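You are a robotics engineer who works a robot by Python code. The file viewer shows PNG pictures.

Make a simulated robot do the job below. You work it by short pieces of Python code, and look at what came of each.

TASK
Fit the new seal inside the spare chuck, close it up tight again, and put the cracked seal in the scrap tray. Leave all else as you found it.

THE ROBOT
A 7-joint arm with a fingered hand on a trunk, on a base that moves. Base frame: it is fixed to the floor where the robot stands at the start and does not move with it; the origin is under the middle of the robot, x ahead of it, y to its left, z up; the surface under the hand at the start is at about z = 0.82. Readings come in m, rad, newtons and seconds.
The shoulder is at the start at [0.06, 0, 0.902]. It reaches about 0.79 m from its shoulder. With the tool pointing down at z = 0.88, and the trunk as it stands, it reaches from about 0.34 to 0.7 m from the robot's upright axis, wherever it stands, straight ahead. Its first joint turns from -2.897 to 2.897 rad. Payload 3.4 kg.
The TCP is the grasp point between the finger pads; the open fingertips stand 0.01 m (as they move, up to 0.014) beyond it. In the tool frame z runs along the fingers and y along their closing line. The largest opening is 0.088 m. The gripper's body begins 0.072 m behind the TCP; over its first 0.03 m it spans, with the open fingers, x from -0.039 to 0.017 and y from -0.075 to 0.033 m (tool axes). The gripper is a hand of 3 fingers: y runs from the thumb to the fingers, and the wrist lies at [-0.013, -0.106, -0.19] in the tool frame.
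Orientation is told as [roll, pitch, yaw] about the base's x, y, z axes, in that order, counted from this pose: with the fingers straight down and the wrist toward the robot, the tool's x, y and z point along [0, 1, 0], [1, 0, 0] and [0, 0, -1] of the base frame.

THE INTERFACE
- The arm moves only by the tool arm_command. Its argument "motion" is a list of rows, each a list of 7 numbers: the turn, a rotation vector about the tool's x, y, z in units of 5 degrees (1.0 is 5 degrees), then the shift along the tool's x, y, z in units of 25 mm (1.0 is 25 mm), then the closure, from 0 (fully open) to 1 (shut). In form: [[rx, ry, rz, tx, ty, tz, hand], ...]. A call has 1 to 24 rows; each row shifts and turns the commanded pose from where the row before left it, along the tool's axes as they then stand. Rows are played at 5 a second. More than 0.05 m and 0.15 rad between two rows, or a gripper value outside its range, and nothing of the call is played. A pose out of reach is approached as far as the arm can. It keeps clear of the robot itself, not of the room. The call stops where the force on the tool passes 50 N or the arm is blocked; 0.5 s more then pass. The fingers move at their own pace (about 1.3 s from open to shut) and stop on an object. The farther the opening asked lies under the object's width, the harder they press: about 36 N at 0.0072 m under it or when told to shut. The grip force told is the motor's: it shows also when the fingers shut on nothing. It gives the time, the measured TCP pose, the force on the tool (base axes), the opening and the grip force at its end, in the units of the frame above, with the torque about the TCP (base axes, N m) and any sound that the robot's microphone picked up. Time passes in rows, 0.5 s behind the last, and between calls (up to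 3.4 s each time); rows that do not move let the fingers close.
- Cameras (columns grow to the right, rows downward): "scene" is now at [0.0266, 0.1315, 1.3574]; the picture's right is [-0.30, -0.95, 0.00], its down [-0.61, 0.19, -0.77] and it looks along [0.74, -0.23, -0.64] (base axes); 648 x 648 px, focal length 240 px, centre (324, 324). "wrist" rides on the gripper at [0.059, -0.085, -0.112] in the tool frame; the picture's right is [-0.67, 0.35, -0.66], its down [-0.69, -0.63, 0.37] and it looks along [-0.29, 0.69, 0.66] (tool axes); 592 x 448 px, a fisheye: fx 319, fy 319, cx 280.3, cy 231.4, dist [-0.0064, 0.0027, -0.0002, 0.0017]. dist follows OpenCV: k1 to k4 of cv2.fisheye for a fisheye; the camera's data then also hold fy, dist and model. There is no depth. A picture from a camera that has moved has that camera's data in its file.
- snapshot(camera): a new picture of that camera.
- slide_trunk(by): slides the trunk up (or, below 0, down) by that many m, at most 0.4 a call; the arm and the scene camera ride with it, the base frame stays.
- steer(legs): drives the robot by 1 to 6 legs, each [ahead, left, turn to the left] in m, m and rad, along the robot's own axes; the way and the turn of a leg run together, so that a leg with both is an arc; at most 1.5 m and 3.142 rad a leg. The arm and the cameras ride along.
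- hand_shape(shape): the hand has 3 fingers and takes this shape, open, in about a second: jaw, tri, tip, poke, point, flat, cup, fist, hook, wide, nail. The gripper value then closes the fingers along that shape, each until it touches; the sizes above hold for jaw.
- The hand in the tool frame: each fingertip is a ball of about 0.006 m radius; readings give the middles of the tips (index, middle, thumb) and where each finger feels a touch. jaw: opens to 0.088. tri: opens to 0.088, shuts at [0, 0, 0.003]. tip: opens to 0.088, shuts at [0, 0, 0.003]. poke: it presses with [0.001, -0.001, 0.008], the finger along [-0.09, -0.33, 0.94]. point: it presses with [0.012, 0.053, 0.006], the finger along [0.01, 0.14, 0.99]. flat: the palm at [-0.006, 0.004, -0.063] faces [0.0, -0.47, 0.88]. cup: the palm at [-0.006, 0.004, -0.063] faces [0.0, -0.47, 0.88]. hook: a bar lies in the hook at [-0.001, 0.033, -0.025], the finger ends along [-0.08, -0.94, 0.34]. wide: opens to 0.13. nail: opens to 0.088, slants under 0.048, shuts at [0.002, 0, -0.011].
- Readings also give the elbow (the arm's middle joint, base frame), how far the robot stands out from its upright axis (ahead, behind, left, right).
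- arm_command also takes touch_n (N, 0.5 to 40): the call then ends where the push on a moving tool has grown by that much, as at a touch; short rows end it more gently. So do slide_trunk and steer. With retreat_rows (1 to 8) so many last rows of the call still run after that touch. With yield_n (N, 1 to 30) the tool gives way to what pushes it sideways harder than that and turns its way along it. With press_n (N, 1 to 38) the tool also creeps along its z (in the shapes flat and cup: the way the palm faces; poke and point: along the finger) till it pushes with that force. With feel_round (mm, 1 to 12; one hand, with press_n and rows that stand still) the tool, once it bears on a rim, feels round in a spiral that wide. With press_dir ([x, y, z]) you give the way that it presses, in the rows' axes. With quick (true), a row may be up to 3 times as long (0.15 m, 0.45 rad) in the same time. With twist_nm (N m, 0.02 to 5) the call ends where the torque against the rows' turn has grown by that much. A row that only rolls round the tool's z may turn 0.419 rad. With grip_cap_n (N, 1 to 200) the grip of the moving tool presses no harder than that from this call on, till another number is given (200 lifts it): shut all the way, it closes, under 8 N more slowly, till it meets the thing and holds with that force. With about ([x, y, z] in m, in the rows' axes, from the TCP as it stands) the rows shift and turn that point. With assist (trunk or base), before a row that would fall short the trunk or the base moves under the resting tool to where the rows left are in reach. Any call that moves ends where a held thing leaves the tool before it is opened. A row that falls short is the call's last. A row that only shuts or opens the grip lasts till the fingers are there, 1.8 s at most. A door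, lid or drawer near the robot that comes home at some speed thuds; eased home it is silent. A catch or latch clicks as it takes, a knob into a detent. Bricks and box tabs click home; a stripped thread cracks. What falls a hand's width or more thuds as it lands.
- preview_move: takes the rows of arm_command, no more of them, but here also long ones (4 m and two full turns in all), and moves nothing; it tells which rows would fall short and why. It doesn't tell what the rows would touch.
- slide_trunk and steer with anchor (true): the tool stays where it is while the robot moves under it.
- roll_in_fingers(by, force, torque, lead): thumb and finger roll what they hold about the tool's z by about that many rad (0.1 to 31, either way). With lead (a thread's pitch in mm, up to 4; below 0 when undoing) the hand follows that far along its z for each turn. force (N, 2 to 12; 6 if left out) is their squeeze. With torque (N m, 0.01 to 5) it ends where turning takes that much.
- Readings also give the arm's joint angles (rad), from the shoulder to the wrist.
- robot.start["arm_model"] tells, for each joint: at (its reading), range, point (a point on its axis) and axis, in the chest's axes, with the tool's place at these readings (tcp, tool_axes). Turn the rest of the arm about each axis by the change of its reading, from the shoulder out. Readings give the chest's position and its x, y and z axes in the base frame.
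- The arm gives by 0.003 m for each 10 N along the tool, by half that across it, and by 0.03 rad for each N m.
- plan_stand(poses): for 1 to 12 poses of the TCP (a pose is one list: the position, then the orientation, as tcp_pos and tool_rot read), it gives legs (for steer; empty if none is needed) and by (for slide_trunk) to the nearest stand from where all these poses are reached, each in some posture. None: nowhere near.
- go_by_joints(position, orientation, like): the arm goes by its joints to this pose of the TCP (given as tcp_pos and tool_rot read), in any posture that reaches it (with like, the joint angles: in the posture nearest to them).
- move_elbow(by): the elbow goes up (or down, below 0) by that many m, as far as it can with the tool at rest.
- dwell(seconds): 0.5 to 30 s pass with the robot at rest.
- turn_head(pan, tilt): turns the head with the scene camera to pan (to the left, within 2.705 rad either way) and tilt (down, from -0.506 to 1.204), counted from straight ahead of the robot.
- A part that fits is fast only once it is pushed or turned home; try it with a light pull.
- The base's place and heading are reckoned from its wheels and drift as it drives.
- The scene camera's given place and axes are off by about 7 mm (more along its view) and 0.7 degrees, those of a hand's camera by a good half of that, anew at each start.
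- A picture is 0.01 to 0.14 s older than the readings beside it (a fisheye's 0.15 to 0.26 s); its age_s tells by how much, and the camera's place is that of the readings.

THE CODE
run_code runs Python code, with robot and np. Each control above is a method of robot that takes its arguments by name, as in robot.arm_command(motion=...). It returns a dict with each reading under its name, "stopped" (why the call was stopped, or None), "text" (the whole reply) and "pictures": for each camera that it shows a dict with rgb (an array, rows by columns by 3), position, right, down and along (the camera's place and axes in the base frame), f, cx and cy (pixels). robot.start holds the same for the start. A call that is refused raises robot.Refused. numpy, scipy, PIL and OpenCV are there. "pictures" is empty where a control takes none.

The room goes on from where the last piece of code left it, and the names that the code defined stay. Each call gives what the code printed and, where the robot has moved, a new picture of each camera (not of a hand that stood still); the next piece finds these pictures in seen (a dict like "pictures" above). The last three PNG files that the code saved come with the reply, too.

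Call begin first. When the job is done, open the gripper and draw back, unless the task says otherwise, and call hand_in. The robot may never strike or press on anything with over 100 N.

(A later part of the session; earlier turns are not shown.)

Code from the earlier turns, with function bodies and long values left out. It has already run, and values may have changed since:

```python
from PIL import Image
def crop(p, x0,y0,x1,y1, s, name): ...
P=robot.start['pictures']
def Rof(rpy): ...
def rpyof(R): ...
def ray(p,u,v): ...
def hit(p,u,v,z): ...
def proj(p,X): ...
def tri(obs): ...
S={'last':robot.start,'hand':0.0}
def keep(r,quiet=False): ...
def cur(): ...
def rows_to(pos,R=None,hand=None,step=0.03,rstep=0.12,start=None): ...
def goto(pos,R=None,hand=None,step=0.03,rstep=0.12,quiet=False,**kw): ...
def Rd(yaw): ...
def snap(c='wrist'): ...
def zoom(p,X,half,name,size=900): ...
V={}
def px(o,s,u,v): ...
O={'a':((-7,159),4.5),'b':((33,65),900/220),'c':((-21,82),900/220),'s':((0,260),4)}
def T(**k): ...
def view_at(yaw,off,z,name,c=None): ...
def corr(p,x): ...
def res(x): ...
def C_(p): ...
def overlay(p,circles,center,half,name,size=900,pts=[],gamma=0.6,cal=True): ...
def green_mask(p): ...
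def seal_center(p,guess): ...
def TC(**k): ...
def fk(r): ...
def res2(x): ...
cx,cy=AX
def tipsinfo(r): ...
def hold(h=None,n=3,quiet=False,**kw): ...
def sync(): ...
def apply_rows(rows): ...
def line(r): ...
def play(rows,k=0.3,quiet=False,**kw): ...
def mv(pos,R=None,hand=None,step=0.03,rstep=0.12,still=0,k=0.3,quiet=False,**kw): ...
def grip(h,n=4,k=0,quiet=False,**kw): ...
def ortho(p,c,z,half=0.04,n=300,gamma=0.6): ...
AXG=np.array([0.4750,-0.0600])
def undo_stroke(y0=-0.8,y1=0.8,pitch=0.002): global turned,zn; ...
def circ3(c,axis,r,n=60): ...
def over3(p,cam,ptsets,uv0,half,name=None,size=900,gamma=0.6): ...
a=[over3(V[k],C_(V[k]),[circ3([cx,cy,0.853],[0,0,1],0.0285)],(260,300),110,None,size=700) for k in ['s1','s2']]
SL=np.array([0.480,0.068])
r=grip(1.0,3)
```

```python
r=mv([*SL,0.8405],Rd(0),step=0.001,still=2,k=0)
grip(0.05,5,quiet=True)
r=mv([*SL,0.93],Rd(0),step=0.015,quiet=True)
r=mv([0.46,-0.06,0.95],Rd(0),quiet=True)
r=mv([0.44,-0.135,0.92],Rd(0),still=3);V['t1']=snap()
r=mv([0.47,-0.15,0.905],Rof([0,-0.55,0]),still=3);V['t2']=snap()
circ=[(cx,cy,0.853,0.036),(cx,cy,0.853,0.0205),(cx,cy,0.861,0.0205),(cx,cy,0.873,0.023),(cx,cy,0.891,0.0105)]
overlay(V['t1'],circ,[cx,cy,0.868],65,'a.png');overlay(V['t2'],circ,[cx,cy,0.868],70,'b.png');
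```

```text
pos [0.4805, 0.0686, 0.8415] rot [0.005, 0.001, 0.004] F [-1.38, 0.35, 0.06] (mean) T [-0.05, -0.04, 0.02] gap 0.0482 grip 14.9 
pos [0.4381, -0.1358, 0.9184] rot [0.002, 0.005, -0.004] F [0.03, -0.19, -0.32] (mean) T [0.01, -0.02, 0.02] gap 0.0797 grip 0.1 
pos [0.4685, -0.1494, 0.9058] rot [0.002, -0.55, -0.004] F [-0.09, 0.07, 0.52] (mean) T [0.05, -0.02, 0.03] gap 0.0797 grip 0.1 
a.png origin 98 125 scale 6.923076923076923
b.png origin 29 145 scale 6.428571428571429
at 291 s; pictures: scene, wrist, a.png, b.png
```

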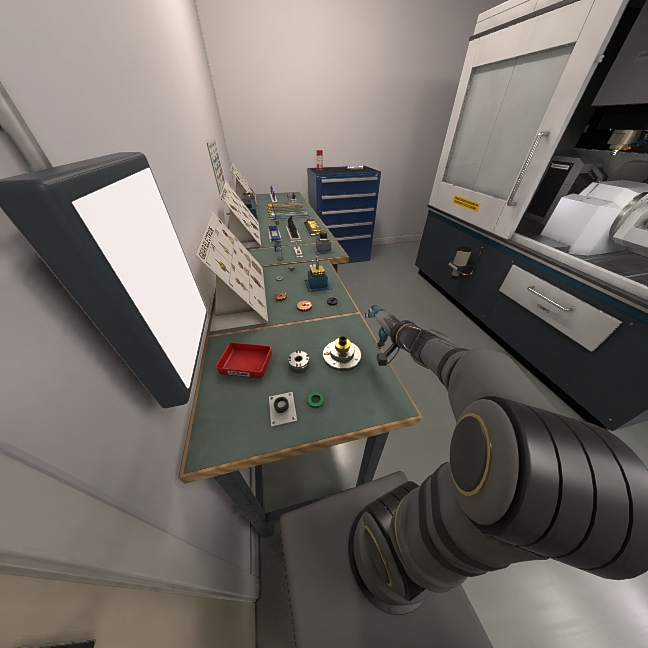

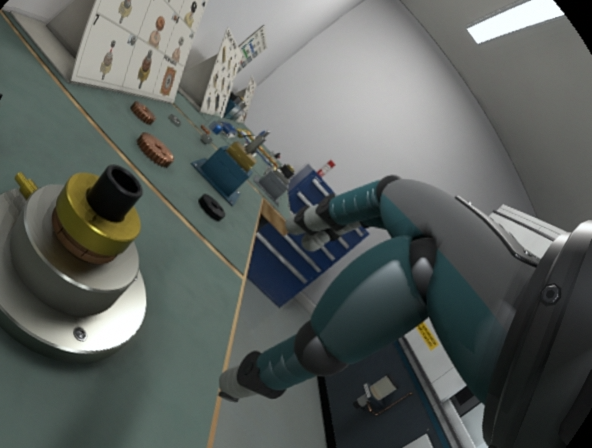

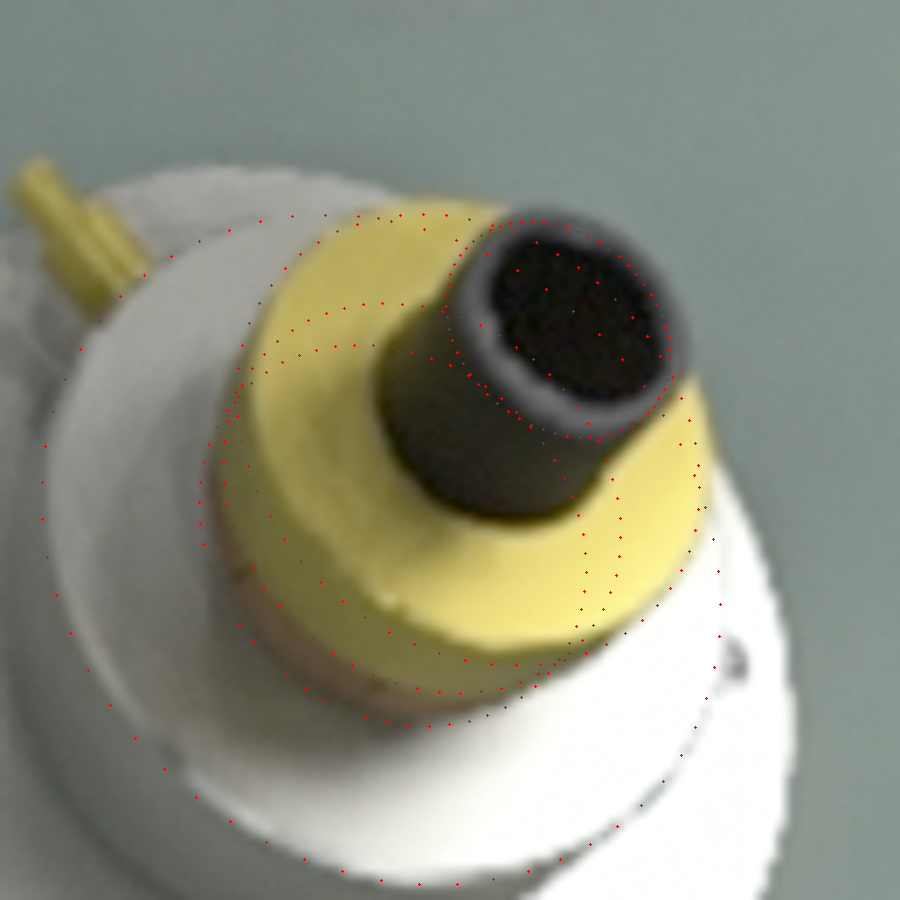

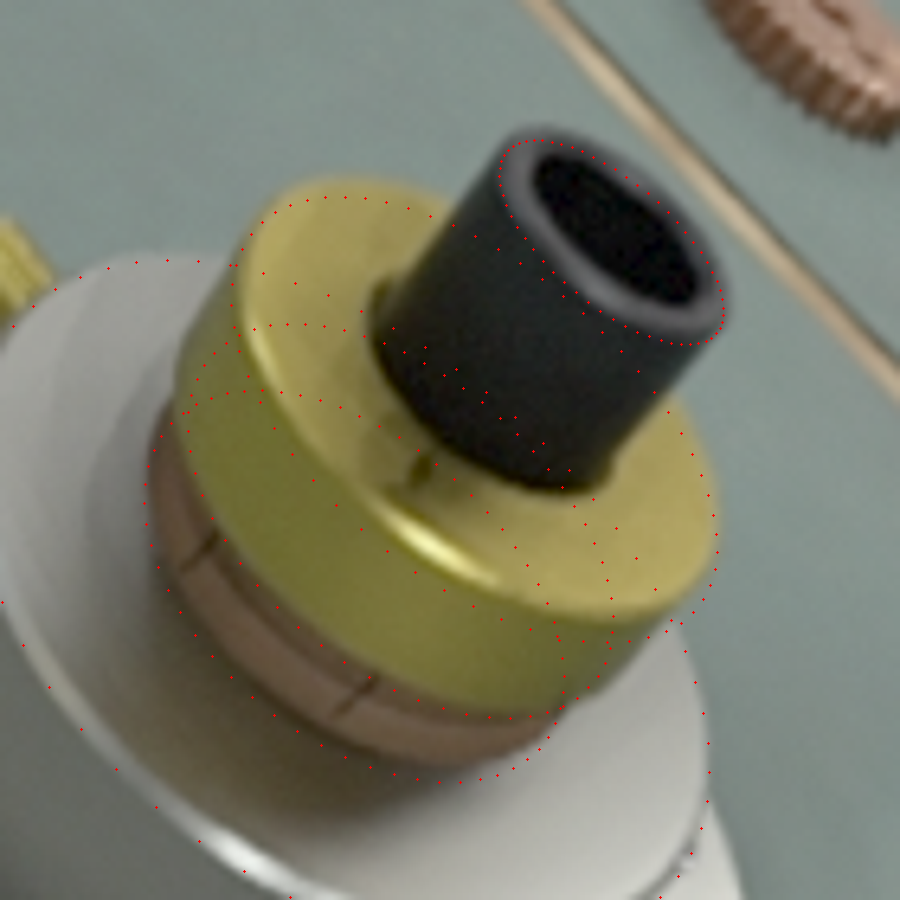

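```python
r=mv([0.46,-0.15,0.94],Rd(0),hand=0.2,quiet=True)
r=mv([*AXG,0.93],Rd(0),quiet=True)
r=mv([*AXG,0.89],Rd(0),step=0.012,still=1)
r=mv([*AXG,0.8725],Rd(0),step=0.004,touch_n=3);tipsinfo(r)
r=grip(1.0,9,grip_cap_n=10);tipsinfo(r);print(r.get('touch'))
V['b1']=snap(); V['b1']['tcp']=cur()
p0=S['cmd'][0].copy()
r=mv(p0+[0,0,0.008],Rd(0),step=0.002,still=3,k=0,touch_n=6);tipsinfo(r)
V['b2']=snap()
a=[over3(V[k],C_(V[k]),[circ3([cx,cy,0.875],[0,0,1],0.0225)],(265,300),85,None,size=700) for k in ['b1','b2']]
Image.fromarray(np.concatenate(a,1)).save('a.png')
```

```text
pos [0.4743, -0.0582, 0.8897] rot [0.0, 0.008, 0.0] F [0.1, 0.1, 0.0]  T [-0.01, -0.01, 0.01] gap 0.0693 grip 0.0 
pos [0.4751, -0.0603, 0.8728] rot [0.0, 0.008, 0.0] F [0.2, -0.7, -0.9]  T [0.0, 0.0, -0.02] gap 0.0693 grip 0.0 
tips tool [[0.0062, 0.0405, 0.0038], [-0.0077, 0.0411, 0.003], [0.0002, -0.0425, 0.0019]] base [[0.5156, -0.0541, 0.8687], [0.5162, -0.068, 0.8695], [0.4326, -0.0601, 0.8712]]
pos [0.4751, -0.0604, 0.8726] rot [0.0, 0.008, 0.0] F [0.52, -0.15, 0.14] (mean) T [0.01, -0.01, 0.02] gap 0.0389 grip 9.8 
tips tool [[0.0065, 0.0252, 0.0032], [-0.0076, 0.0256, 0.0035], [-0.0006, -0.0264, 0.0021]] base [[0.5003, -0.0539, 0.8692], [0.5007, -0.068, 0.8689], [0.4487, -0.061, 0.8707]]
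[[0.0065, 0.0222, 0.0027], [-0.0059, 0.0217, 0.0028], [-0.0005, -0.0225, 0.0027]]
pos [0.4758, -0.0598, 0.8825] rot [-0.003, 0.0, 0.001] F [-0.11, 0.16, -1.15] (mean) T [0.0, 0.02, 0.01] gap 0.0387 grip 10.1 
tips tool [[0.0071, 0.0251, 0.0034], [-0.0076, 0.0256, 0.0035], [-0.0006, -0.0264, 0.0021]] base [[0.5009, -0.0527, 0.8791], [0.5014, -0.0674, 0.879], [0.4494, -0.0604, 0.8804]]
at 301 s; pictures: scene, wrist, a.png
```

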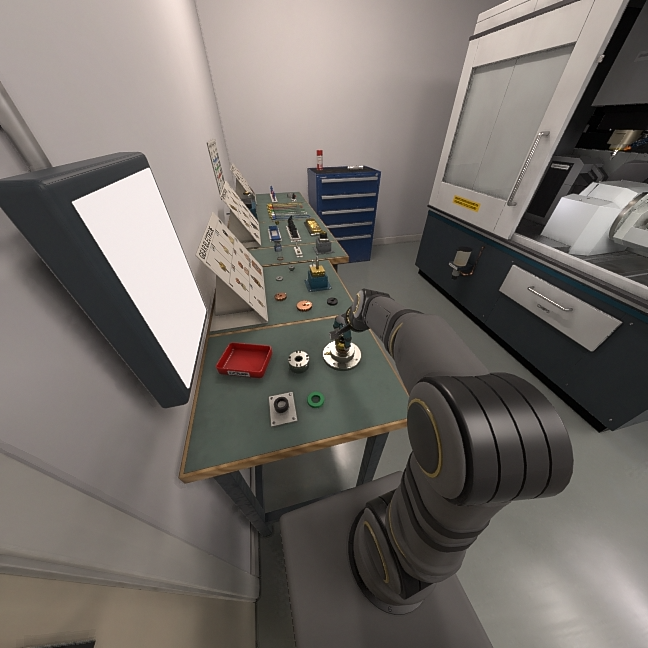

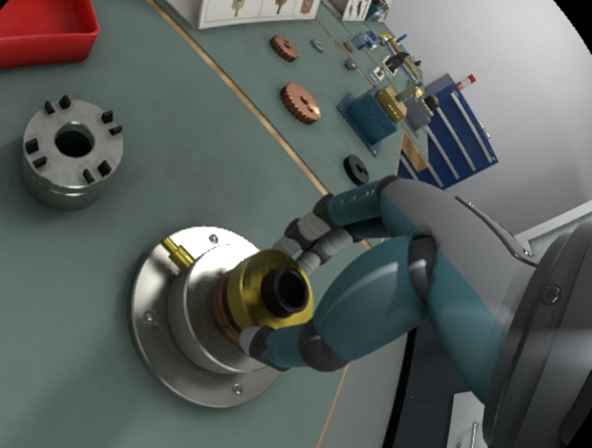

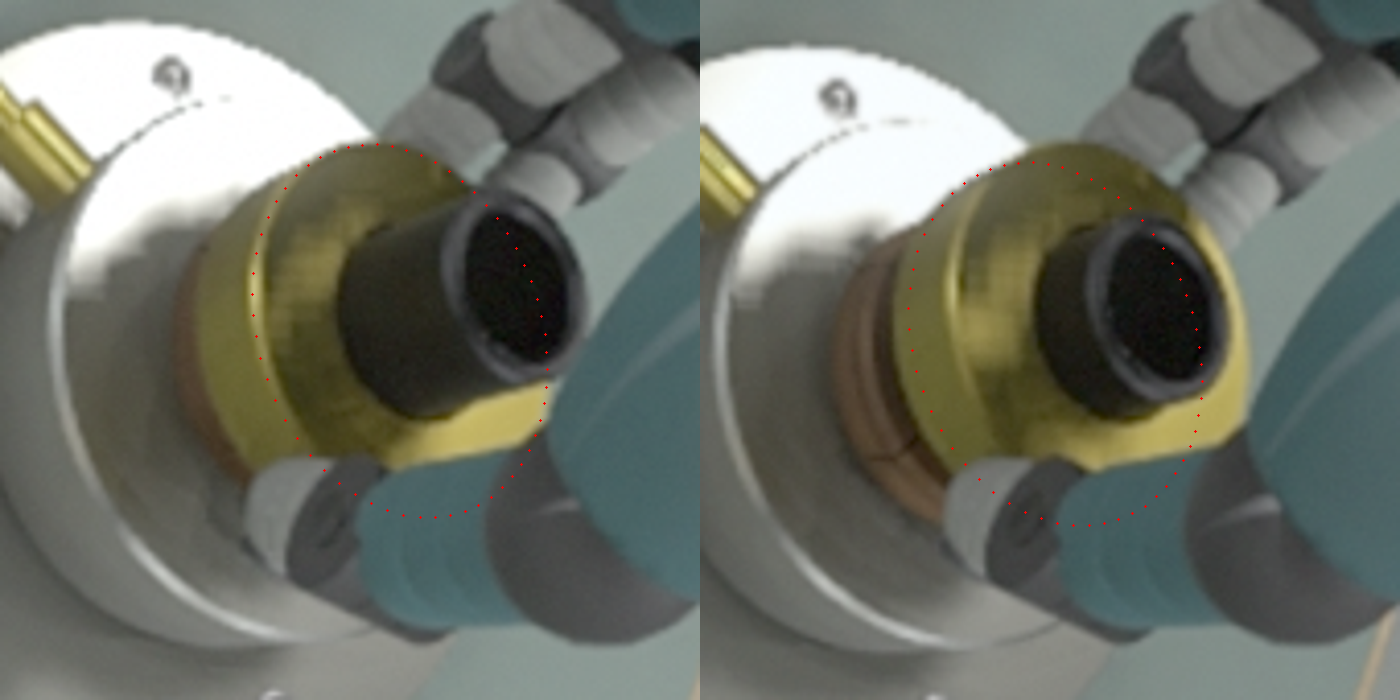

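```python
r=mv(p0+[0,0,0.045],Rd(0),step=0.004,still=2,k=0,touch_n=6)
V['b3']=snap();V['b3']['tcp']=cur()
BR=np.array([0.575,0.015])
if not r['stopped']:
    r=mv([*BR,0.92],Rd(0),step=0.015,quiet=True)
    r=mv([*BR,0.842],Rd(0),step=0.012,still=2)
    V['b4']=snap()
    r=mv([*BR,0.826],Rd(0),step=0.002,touch_n=3)
    r=grip(1.0,3);tipsinfo(r)
    V['b5']=snap();V['b5']['tcp']=cur()
    a=[over3(V[k],C_(V[k]),[],(265,300),85,None,size=700) for k in ['b3','b5']]
    Image.fromarray(np.concatenate(a,1)).save('a.png')
```

```text
pos [0.4754, -0.0608, 0.917] rot [-0.003, -0.002, 0.001] F [0.45, -0.2, -1.14] (mean) T [0.03, 0.0, -0.02] gap 0.0389 grip 10.3 
pos [0.5735, 0.0145, 0.8432] rot [0.004, -0.002, 0.0] F [0.12, -0.23, -1.47] (mean) T [-0.01, 0.01, 0.0] gap 0.0389 grip 9.5 
pos [0.5759, 0.0153, 0.8296] rot [0.003, -0.002, 0.0] F [0.6, 0.0, -0.3]  T [-0.05, 0.0, -0.01] gap 0.0387 grip 9.6 STOP stopped in row 9: the force on the tool changed by as much as was asked; the commanded pose now lies on the row's line, as far along as the tool got
pos [0.5759, 0.0152, 0.8296] rot [0.003, -0.002, 0.0] F [-0.05, 0.07, -0.96] (mean) T [0.0, 0.02, 0.02] gap 0.0387 grip 9.9 
tips tool [[0.0073, 0.0259, 0.0033], [-0.0076, 0.0256, 0.0035], [-0.0006, -0.0264, 0.0021]] base [[0.6018, 0.0225, 0.8264], [0.6015, 0.0076, 0.8261], [0.5495, 0.0146, 0.8274]]
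at 311 s; pictures: scene, wrist, a.png
```

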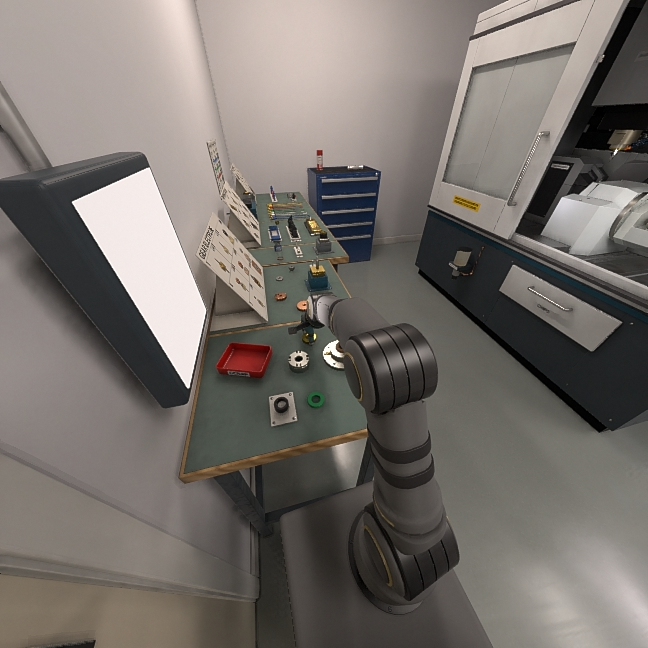

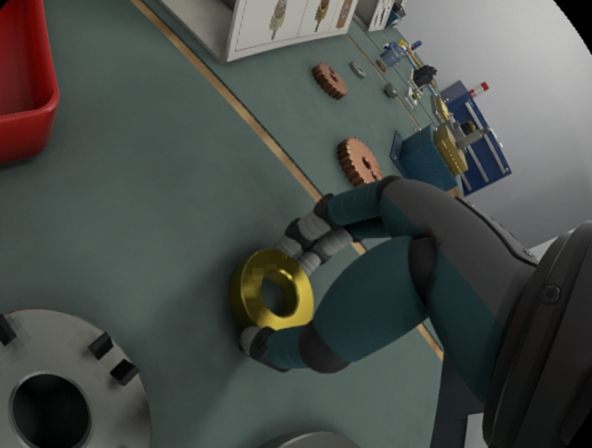

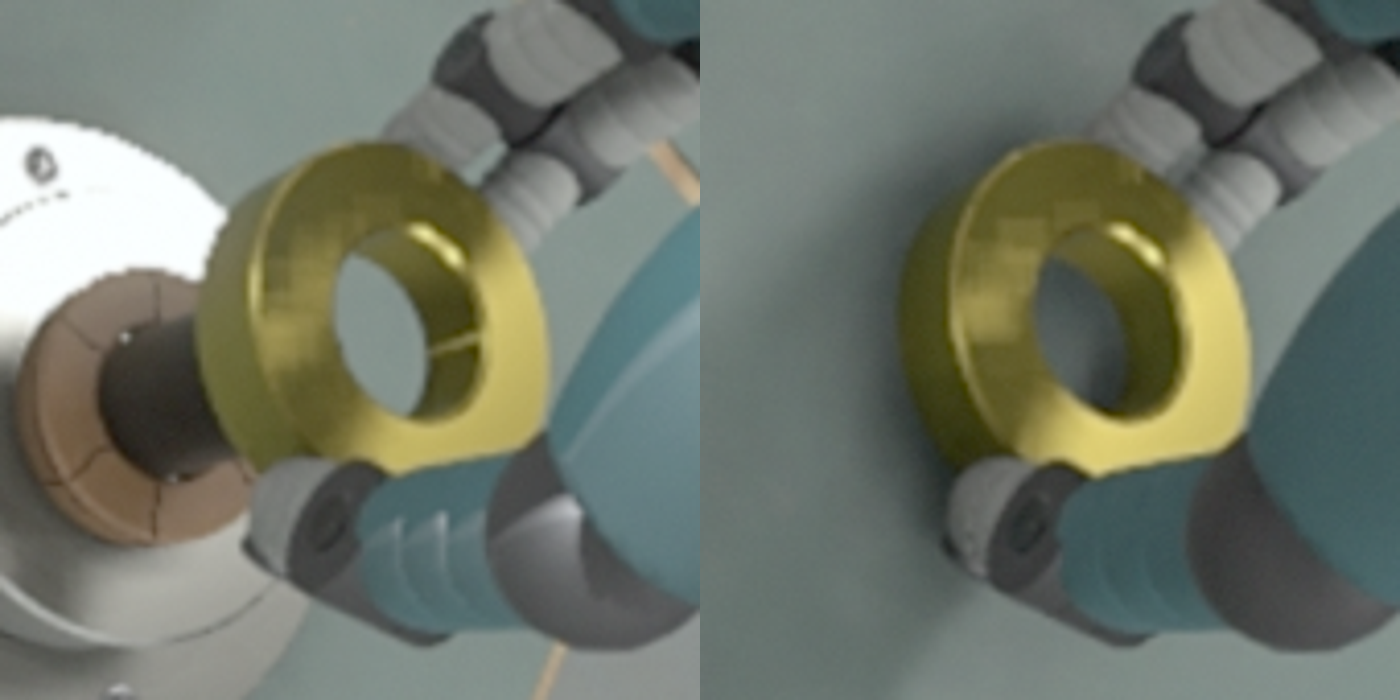

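```python
grip(0.25,5,quiet=True)
r=mv([*BR,0.93],Rd(0),step=0.015,quiet=True)
r=mv([0.47,-0.15,0.94],Rd(0),quiet=True)
r=mv([0.47,-0.15,0.905],Rof([0,-0.55,0]),still=3);V['t3']=snap()
circ=[(cx,cy,0.8535,0.036),(cx,cy,0.8535,0.0205),(cx,cy,0.8625,0.0205),(cx,cy,0.892,0.0105)]
overlay(V['t3'],circ,[cx,cy,0.862],55,'a.png')
overlay(V['n4'],[],[0.3535,0.056,0.825],40,'b.png');
```

```text
pos [0.4696, -0.1508, 0.9051] rot [0.003, -0.548, -0.004] F [-0.16, 0.35, 0.21] (mean) T [0.02, -0.01, 0.02] gap 0.0645 grip 0.1 
a.png origin 38 166 scale 8.181818181818182
b.png origin 302 339 scale 11.25
at 319 s; pictures: scene, wrist, a.png, b.png
```

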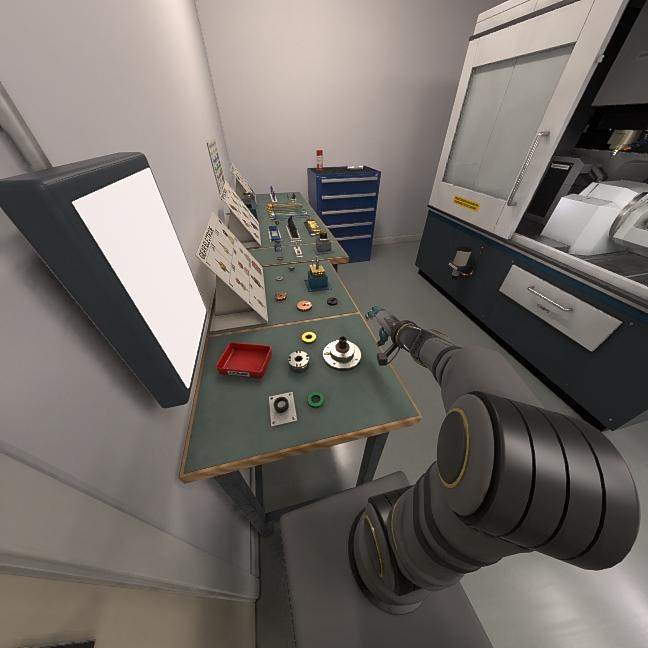

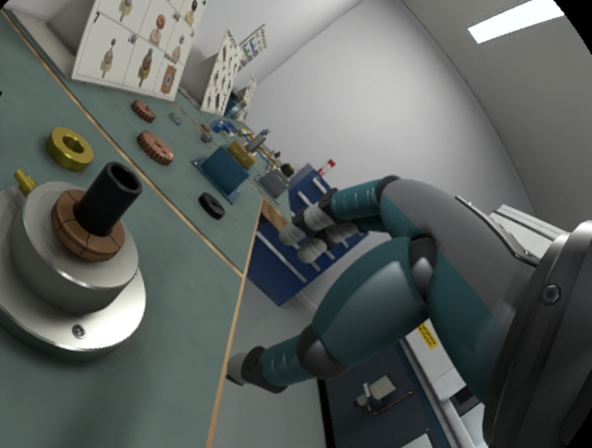

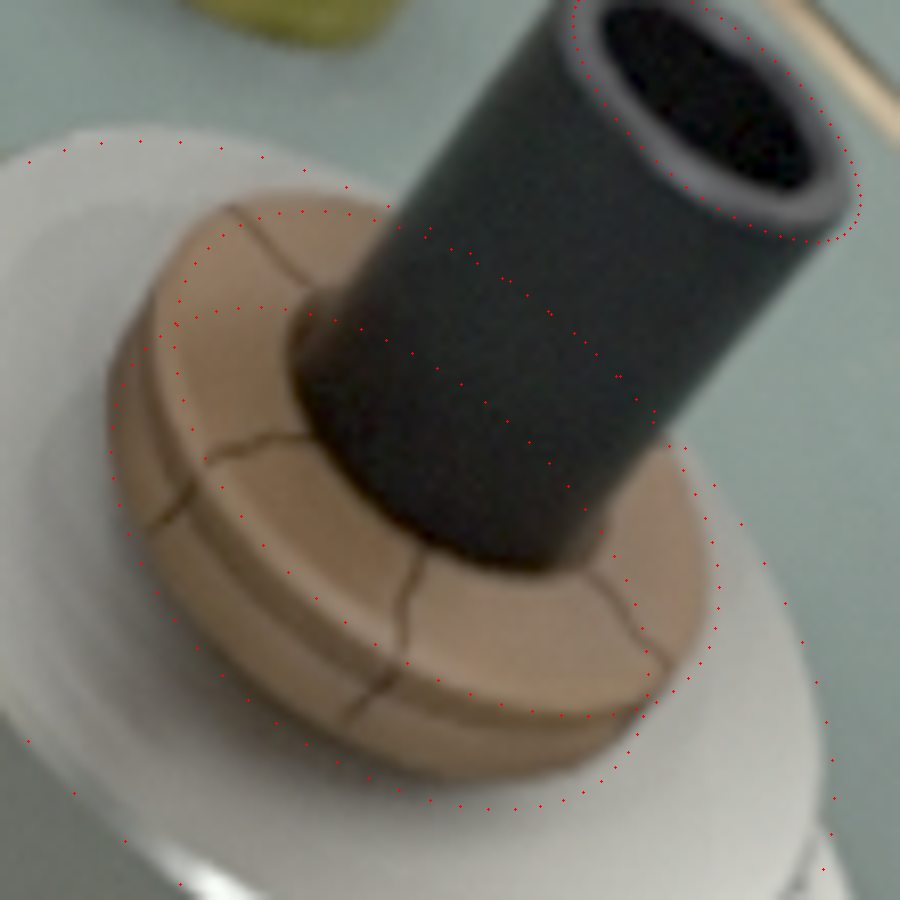

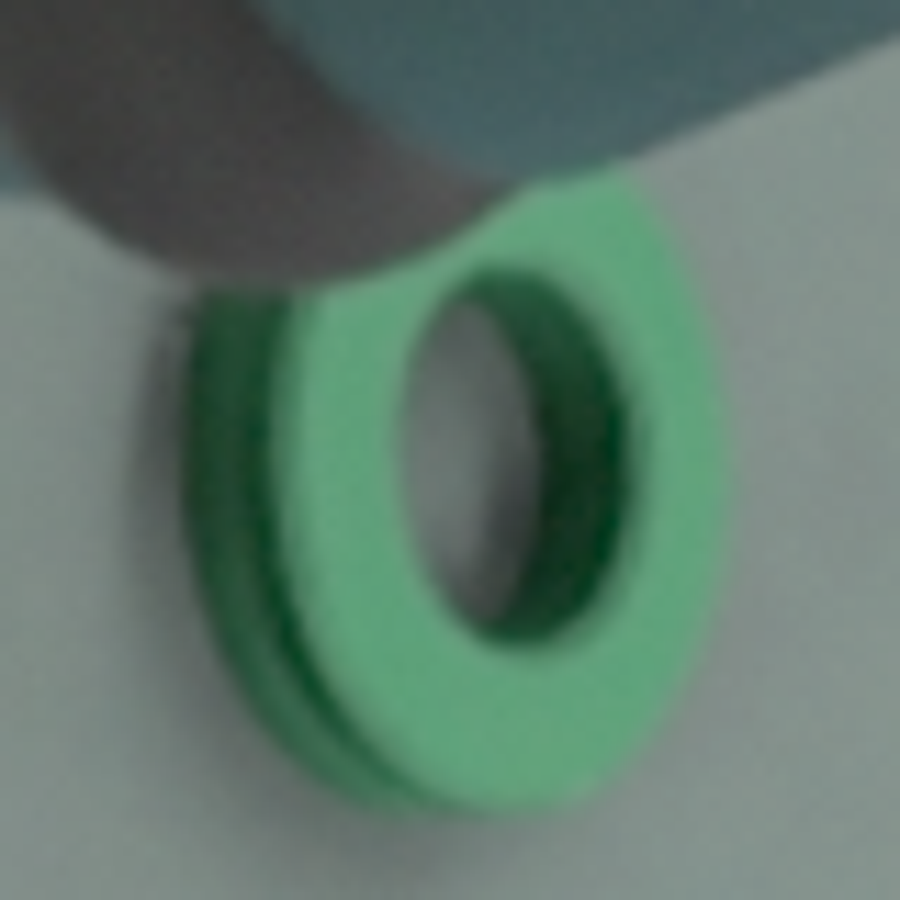

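```python
r=mv([0.46,-0.15,0.94],Rd(0),hand=0.39,quiet=True)
r=mv([*AXG,0.93],Rd(0),quiet=True)
r=mv([*AXG,0.875],Rd(0),step=0.012,still=2);tipsinfo(r)
r=mv([*AXG,0.858],Rd(0),step=0.002,touch_n=2);tipsinfo(r);print(r.get('touch'))
zt=cur()[0][2]
r=grip(1.0,10,grip_cap_n=8);tipsinfo(r);print(r.get('touch'))
V['o1']=snap(); V['o1']['tcp']=cur()
p0=S['cmd'][0].copy()
r=mv(p0+[0,0,0.008],Rd(0),step=0.002,still=3,k=0,touch_n=6);tipsinfo(r)
V['o2']=snap()
a=[over3(V[k],C_(V[k]),[circ3([cx,cy,0.863],[0,0,1],0.0205)],(265,300),85,None,size=700) for k in ['o1','o2']]
Image.fromarray(np.concatenate(a,1)).save('a.png')
```

```text
pos [0.4746, -0.0607, 0.8743] rot [0.001, 0.001, -0.001] F [-0.05, 0.04, -0.32] (mean) T [0.01, -0.01, 0.01] gap 0.0523 grip 0.0 
tips tool [[0.0086, 0.0329, 0.0034], [-0.0079, 0.0335, 0.0031], [-0.0003, -0.0335, 0.0015]] base [[0.5075, -0.0521, 0.8709], [0.5081, -0.0686, 0.8712], [0.4411, -0.061, 0.8728]]
pos [0.475, -0.061, 0.8634] rot [0.001, 0.001, -0.001] F [-0.4, 1.0, 0.7]  T [-0.01, -0.05, 0.02] gap 0.0526 grip 0.1 STOP stopped in row 9: the force on the tool changed by as much as was asked; the commanded pose now lies on the row's line, as far along as the tool got
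tips tool [[0.0086, 0.0329, 0.0034], [-0.0079, 0.0335, 0.0031], [-0.0003, -0.0335, 0.0015]] base [[0.5079, -0.0524, 0.86], [0.5085, -0.0689, 0.8603], [0.4415, -0.0613, 0.8619]]
[None, [-0.0097, 0.0323, 0.0098], None]
pos [0.475, -0.0605, 0.8633] rot [-0.001, 0.004, 0.001] F [1.46, 0.09, 0.38] (mean) T [0.02, 0.02, 0.02] gap 0.0363 grip 7.7 
tips tool [[0.0078, 0.0249, 0.003], [-0.0072, 0.0238, 0.0031], [-0.0003, -0.0245, 0.0023]] base [[0.4999, -0.0527, 0.8602], [0.4988, -0.0677, 0.8601], [0.4505, -0.0608, 0.8611]]
[[0.0055, 0.0208, 0.0033], [-0.0064, 0.0205, 0.0025], [0.0003, -0.02, 0.0024]]
pos [0.4751, -0.0606, 0.8716] rot [-0.001, 0.002, 0.001] F [1.32, -0.41, -0.71] (mean) T [0.03, 0.01, 0.01] gap 0.0353 grip 8.4 
tips tool [[0.0074, 0.0244, 0.0028], [-0.0072, 0.0238, 0.0031], [0.0, -0.0244, 0.0036]] base [[0.4995, -0.0532, 0.8687], [0.4989, -0.0678, 0.8685], [0.4507, -0.0606, 0.868]]
at 331 s; pictures: scene, wrist, a.png
```

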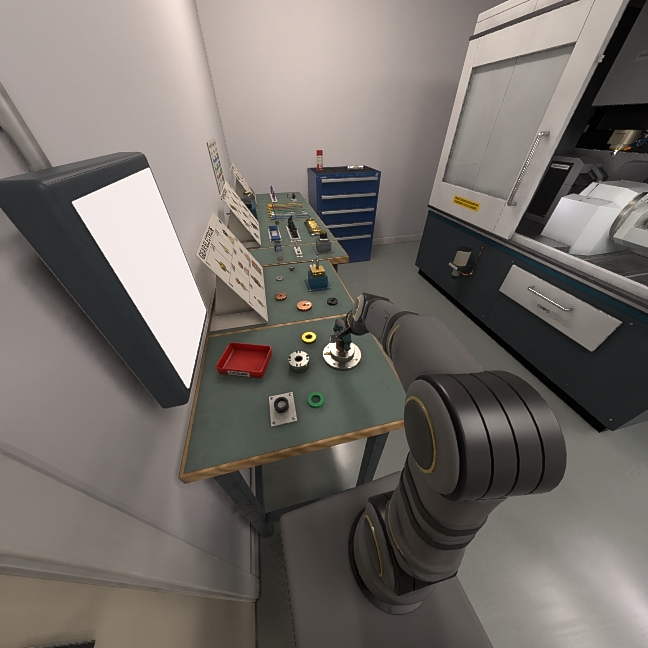

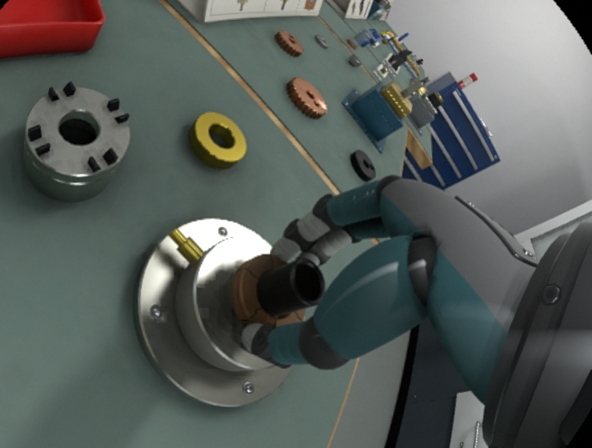

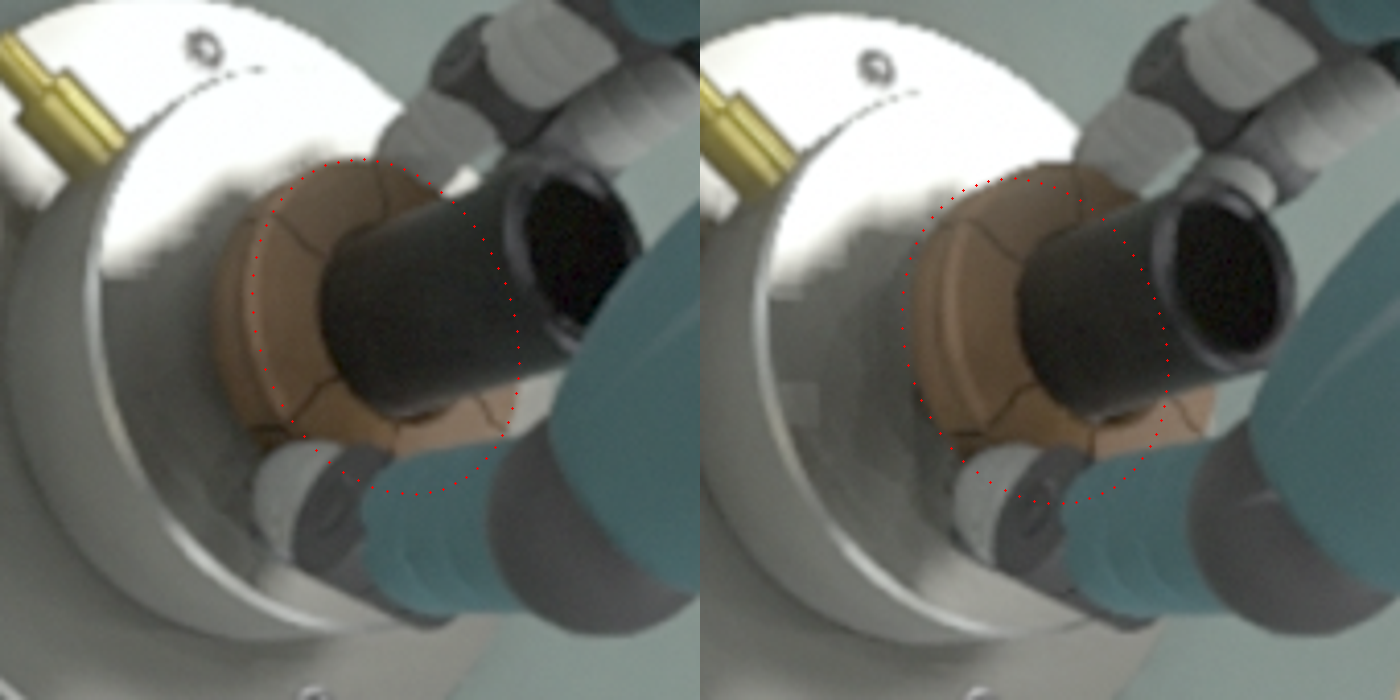

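```python
r=mv(p0+[0.0007,0,0.052],Rd(0),step=0.004,still=2,k=0,touch_n=5)
V['o3']=snap();V['o3']['tcp']=cur()
print('panel corner',tri([(P['scene'],207,313),(C_(V['k']),166,8)]))
cs=np.array([hit(C_(V['k']),*px(*O['k'],*uv),0.85) for uv in [(195,185),(525,122),(710,545),(375,705)]]);print(cs,cs.mean(0))
TR=cs.mean(0)[:2]
if not r['stopped']:
    r=mv([0.49,0.0,0.925],Rd(0.1),step=0.02,quiet=True)
    r=mv([TR[0]-0.003,TR[1]-0.008,0.90],Rd(0.7),step=0.02,still=2);print(r['joint angles'],r['elbow'])
    V['o4']=snap()
    over3(V['o3'],C_(V['o3']),[],(250,300),95,'a.png')
    overlay(V['o4'],[(TR[0]-0.003,TR[1]-0.008,0.823,0.0205),(TR[0]-0.003,TR[1]-0.008,0.85,0.04)],[*TR,0.84],130,'b.png')
```

```text
pos [0.4771, -0.0604, 0.9166] rot [-0.001, 0.002, 0.001] F [0.3, -0.03, 0.28] (mean) T [0.01, -0.02, -0.03] gap 0.0344 grip 7.8 
panel corner (array([0.54962814, 0.26150803, 1.0121901 ]), [np.float64(0.0018327431374593132), np.float64(0.001832743137459588)])
[[0.51972403 0.29000554 0.85      ]
 [0.60509968 0.24899197 0.85      ]
 [0.54987462 0.13507926 0.85      ]
 [0.46348474 0.17493209 0.85      ]] [0.53454576 0.21225222 0.85      ]
pos [0.5327, 0.2049, 0.8992] rot [0.001, 0.0, 0.702] F [0.32, 0.71, 0.19] (mean) T [0.01, -0.02, -0.02] gap 0.0346 grip 8.1 
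[-0.164, 0.307, 0.175, 1.541, 0.276, 0.71, -0.543] [0.1685, 0.026, 1.1394]
a.png origin 155 205 scale 4.7368421052631575
b.png origin 86 175 scale 3.4615384615384617
at 338 s; pictures: scene, wrist, a.png, b.png
```

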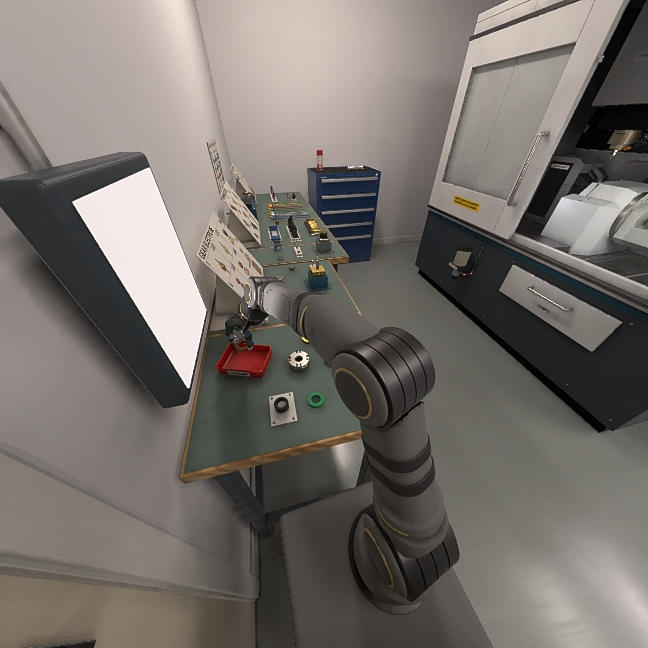

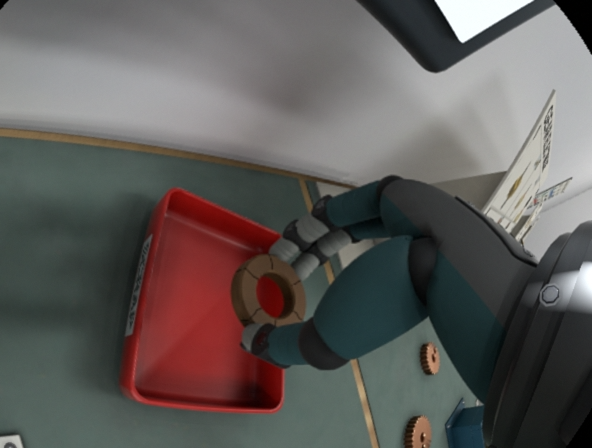

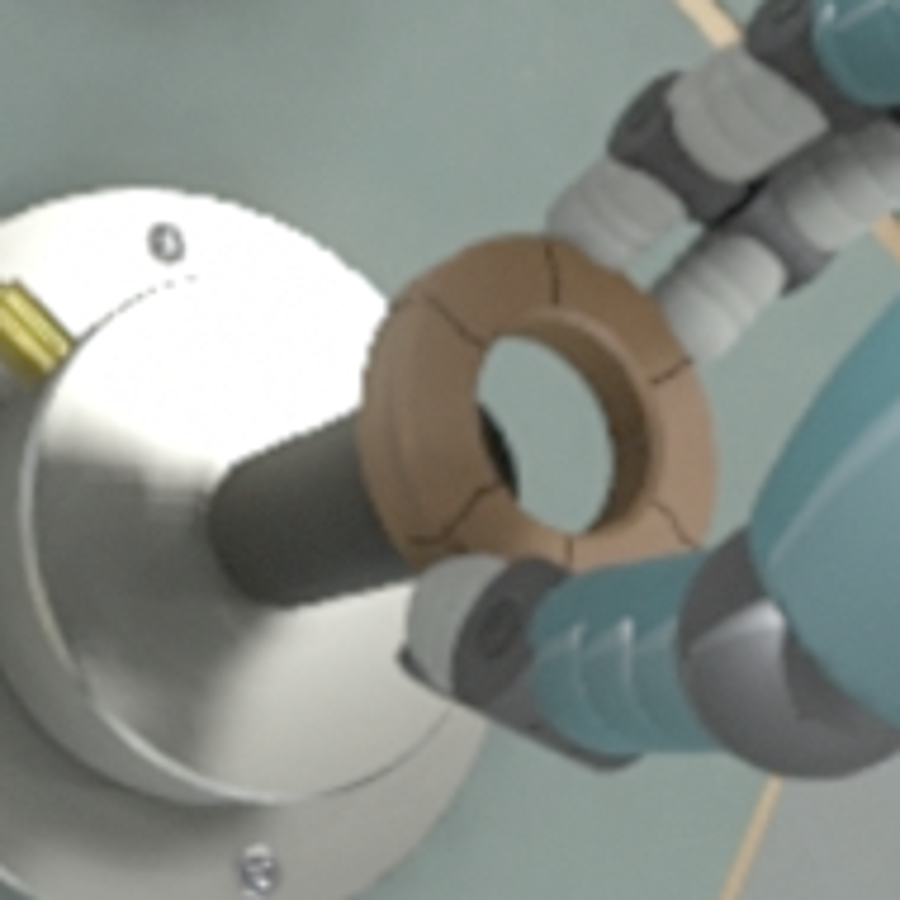

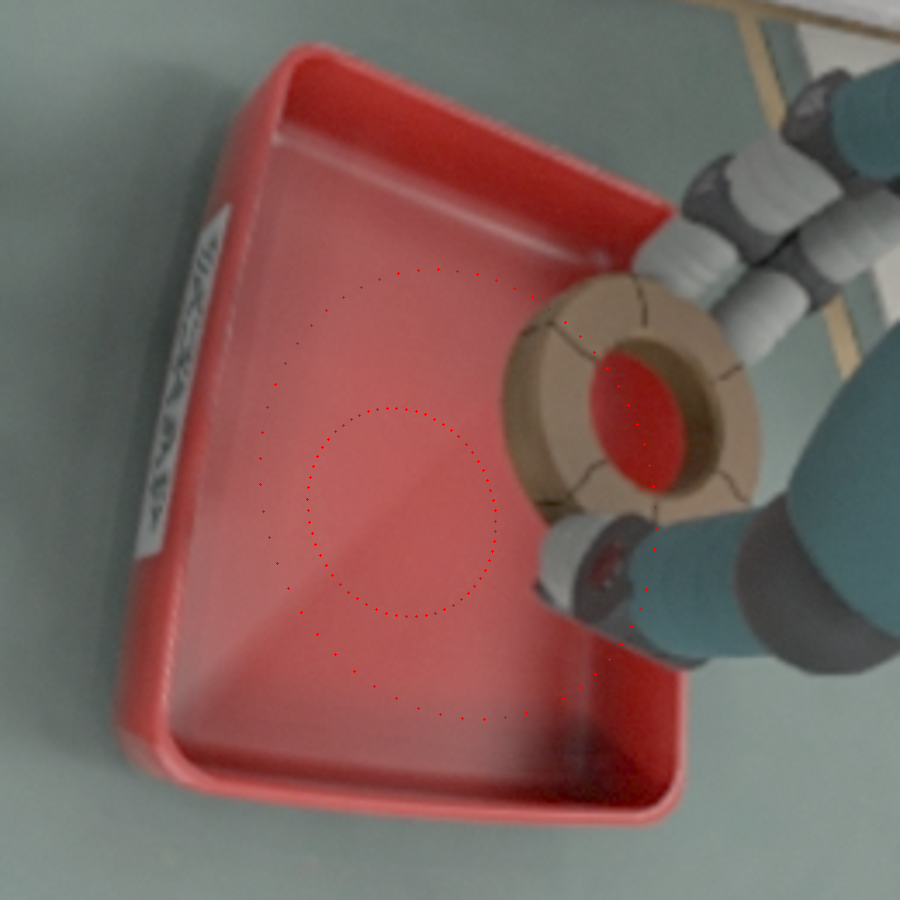

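```python
TP=[TR[0]-0.003,TR[1]-0.008]
r=mv([*TP,0.85],Rd(0.7),step=0.012,quiet=True)
r=mv([*TP,0.826],Rd(0.7),step=0.002,touch_n=2)
grip(0.45,5,quiet=True)
r=mv([*TP,0.895],Rd(0.7),step=0.012,still=2)
V['o5']=snap()
overlay(V['o5'],[],[*TR,0.84],130,'b.png')
r=mv([0.49,0.08,0.93],Rd(0.2),step=0.02,quiet=True)
r=mv([0.365,0.02,0.92],Rd(0),step=0.03,still=3);print(r['joint angles'])
V['g1']=snap()
c,f=seal_center(V['g1'],[0.353,0.056,0.825]); GS=hit(C_(V['g1']),*c,0.8245); print(c,GS)
overlay(V['g1'],[(GS[0],GS[1],0.829,0.0205),(GS[0],GS[1],0.829,0.0115),(GS[0],GS[1],0.82,0.0205)],GS,50,'a.png');
```

```text
pos [0.5308, 0.2049, 0.8349] rot [0.001, -0.001, 0.702] F [0.0, 0.7, 1.2]  T [0.01, -0.04, -0.01] gap 0.0352 grip 8.2 STOP stopped in row 12: the force on the tool changed by as much as was asked; the commanded pose now lies on the row's line, as far along as the tool got
pos [0.5313, 0.202, 0.8939] rot [-0.004, 0.005, 0.7] F [0.15, -0.19, 0.15] (mean) T [-0.04, 0.01, 0.03] gap 0.0492 grip 0.0 
b.png origin 90 169 scale 3.4615384615384617
pos [0.3642, 0.0207, 0.9209] rot [-0.006, -0.004, -0.001] F [-0.99, -0.27, -0.31] (mean) T [0.02, 0.01, -0.02] gap 0.0492 grip 0.0 
[-0.014, -0.576, 0.021, 2.347, -0.023, 0.723, 0.047]
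[145.79355733 302.65292691] [0.35481831 0.05482813 0.8245    ]
a.png origin 96 253 scale 9.0
at 350 s; pictures: scene, wrist, b.png, a.png
```

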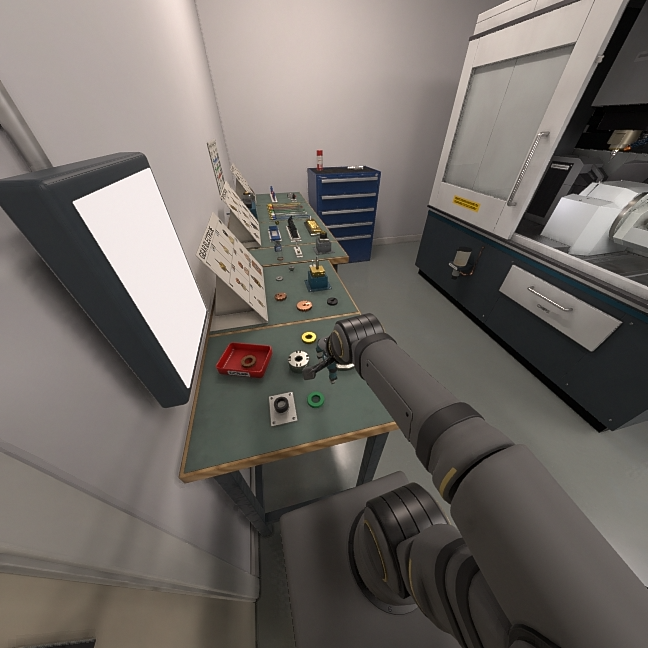

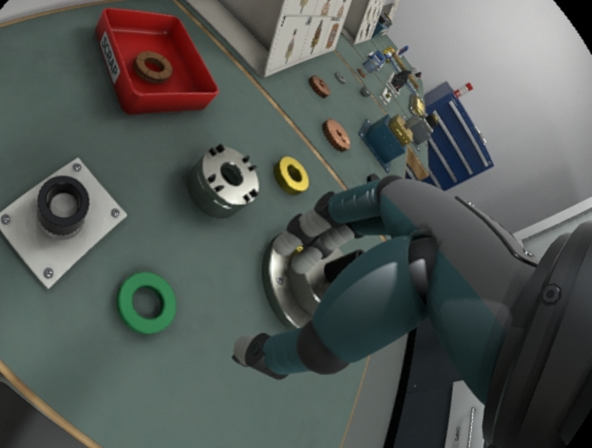

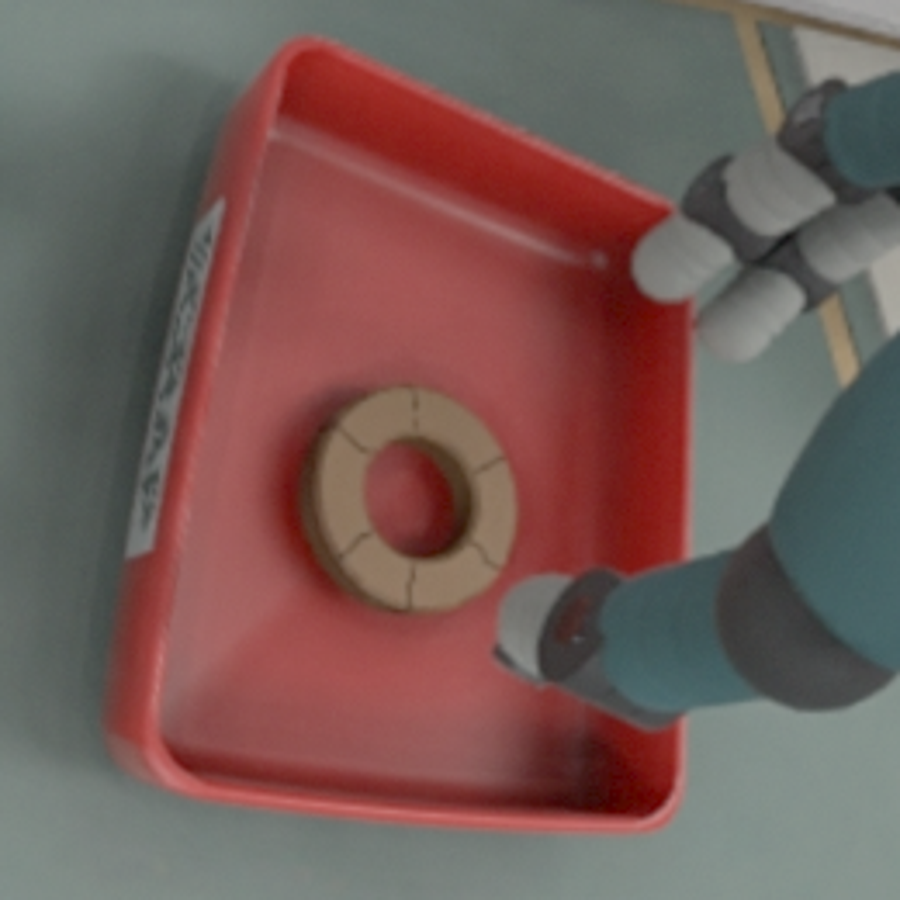

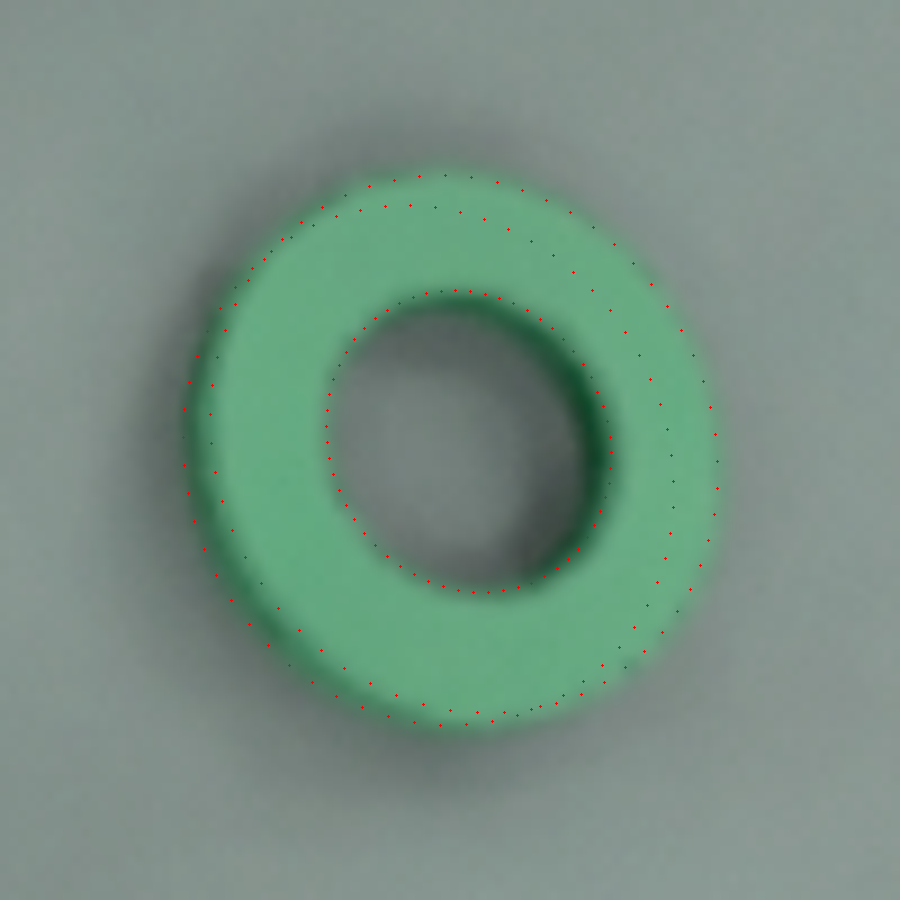

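```python
GP=[0.3545,0.0550]
print(robot.preview_move(motion=rows_to([*GP,0.828],Rd(0),0.33,start=S['cmd']))['text'])
r=mv([*GP,0.86],Rd(0),hand=0.33,step=0.02,still=2)
V['g2']=snap()
c,f=seal_center(V['g2'],[*GP,0.825]); print(hit(C_(V['g2']),*c,0.8245))
overlay(V['g2'],[(*GP,0.829,0.0205),(*GP,0.829,0.0115),(*GP,0.82,0.0205)],[*GP,0.825],70,'a.png');
```

```text
would fall short: row 4 (row 4: joint 4 at its end (1 is at the shoulder); short by 0.013 m and 0.0 rad; the last pose is in reach with the trunk moved by -0.05 m; with assist the robot looks for a place from which the rows are in reach)
fingertips at the last pose, as now bent (base frame): [[0.384, 0.063, 0.824], [0.384, 0.048, 0.825], [0.323, 0.055, 0.825]]
pos [0.3533, 0.0551, 0.8596] rot [0.001, 0.001, -0.004] F [0.2, -0.14, -0.55] (mean) T [-0.03, 0.01, 0.0] gap 0.0595 grip 0.1 
[0.35389198 0.05545701 0.8245    ]
a.png origin 169 236 scale 6.428571428571429
at 351 s; pictures: scene, wrist, a.png
```

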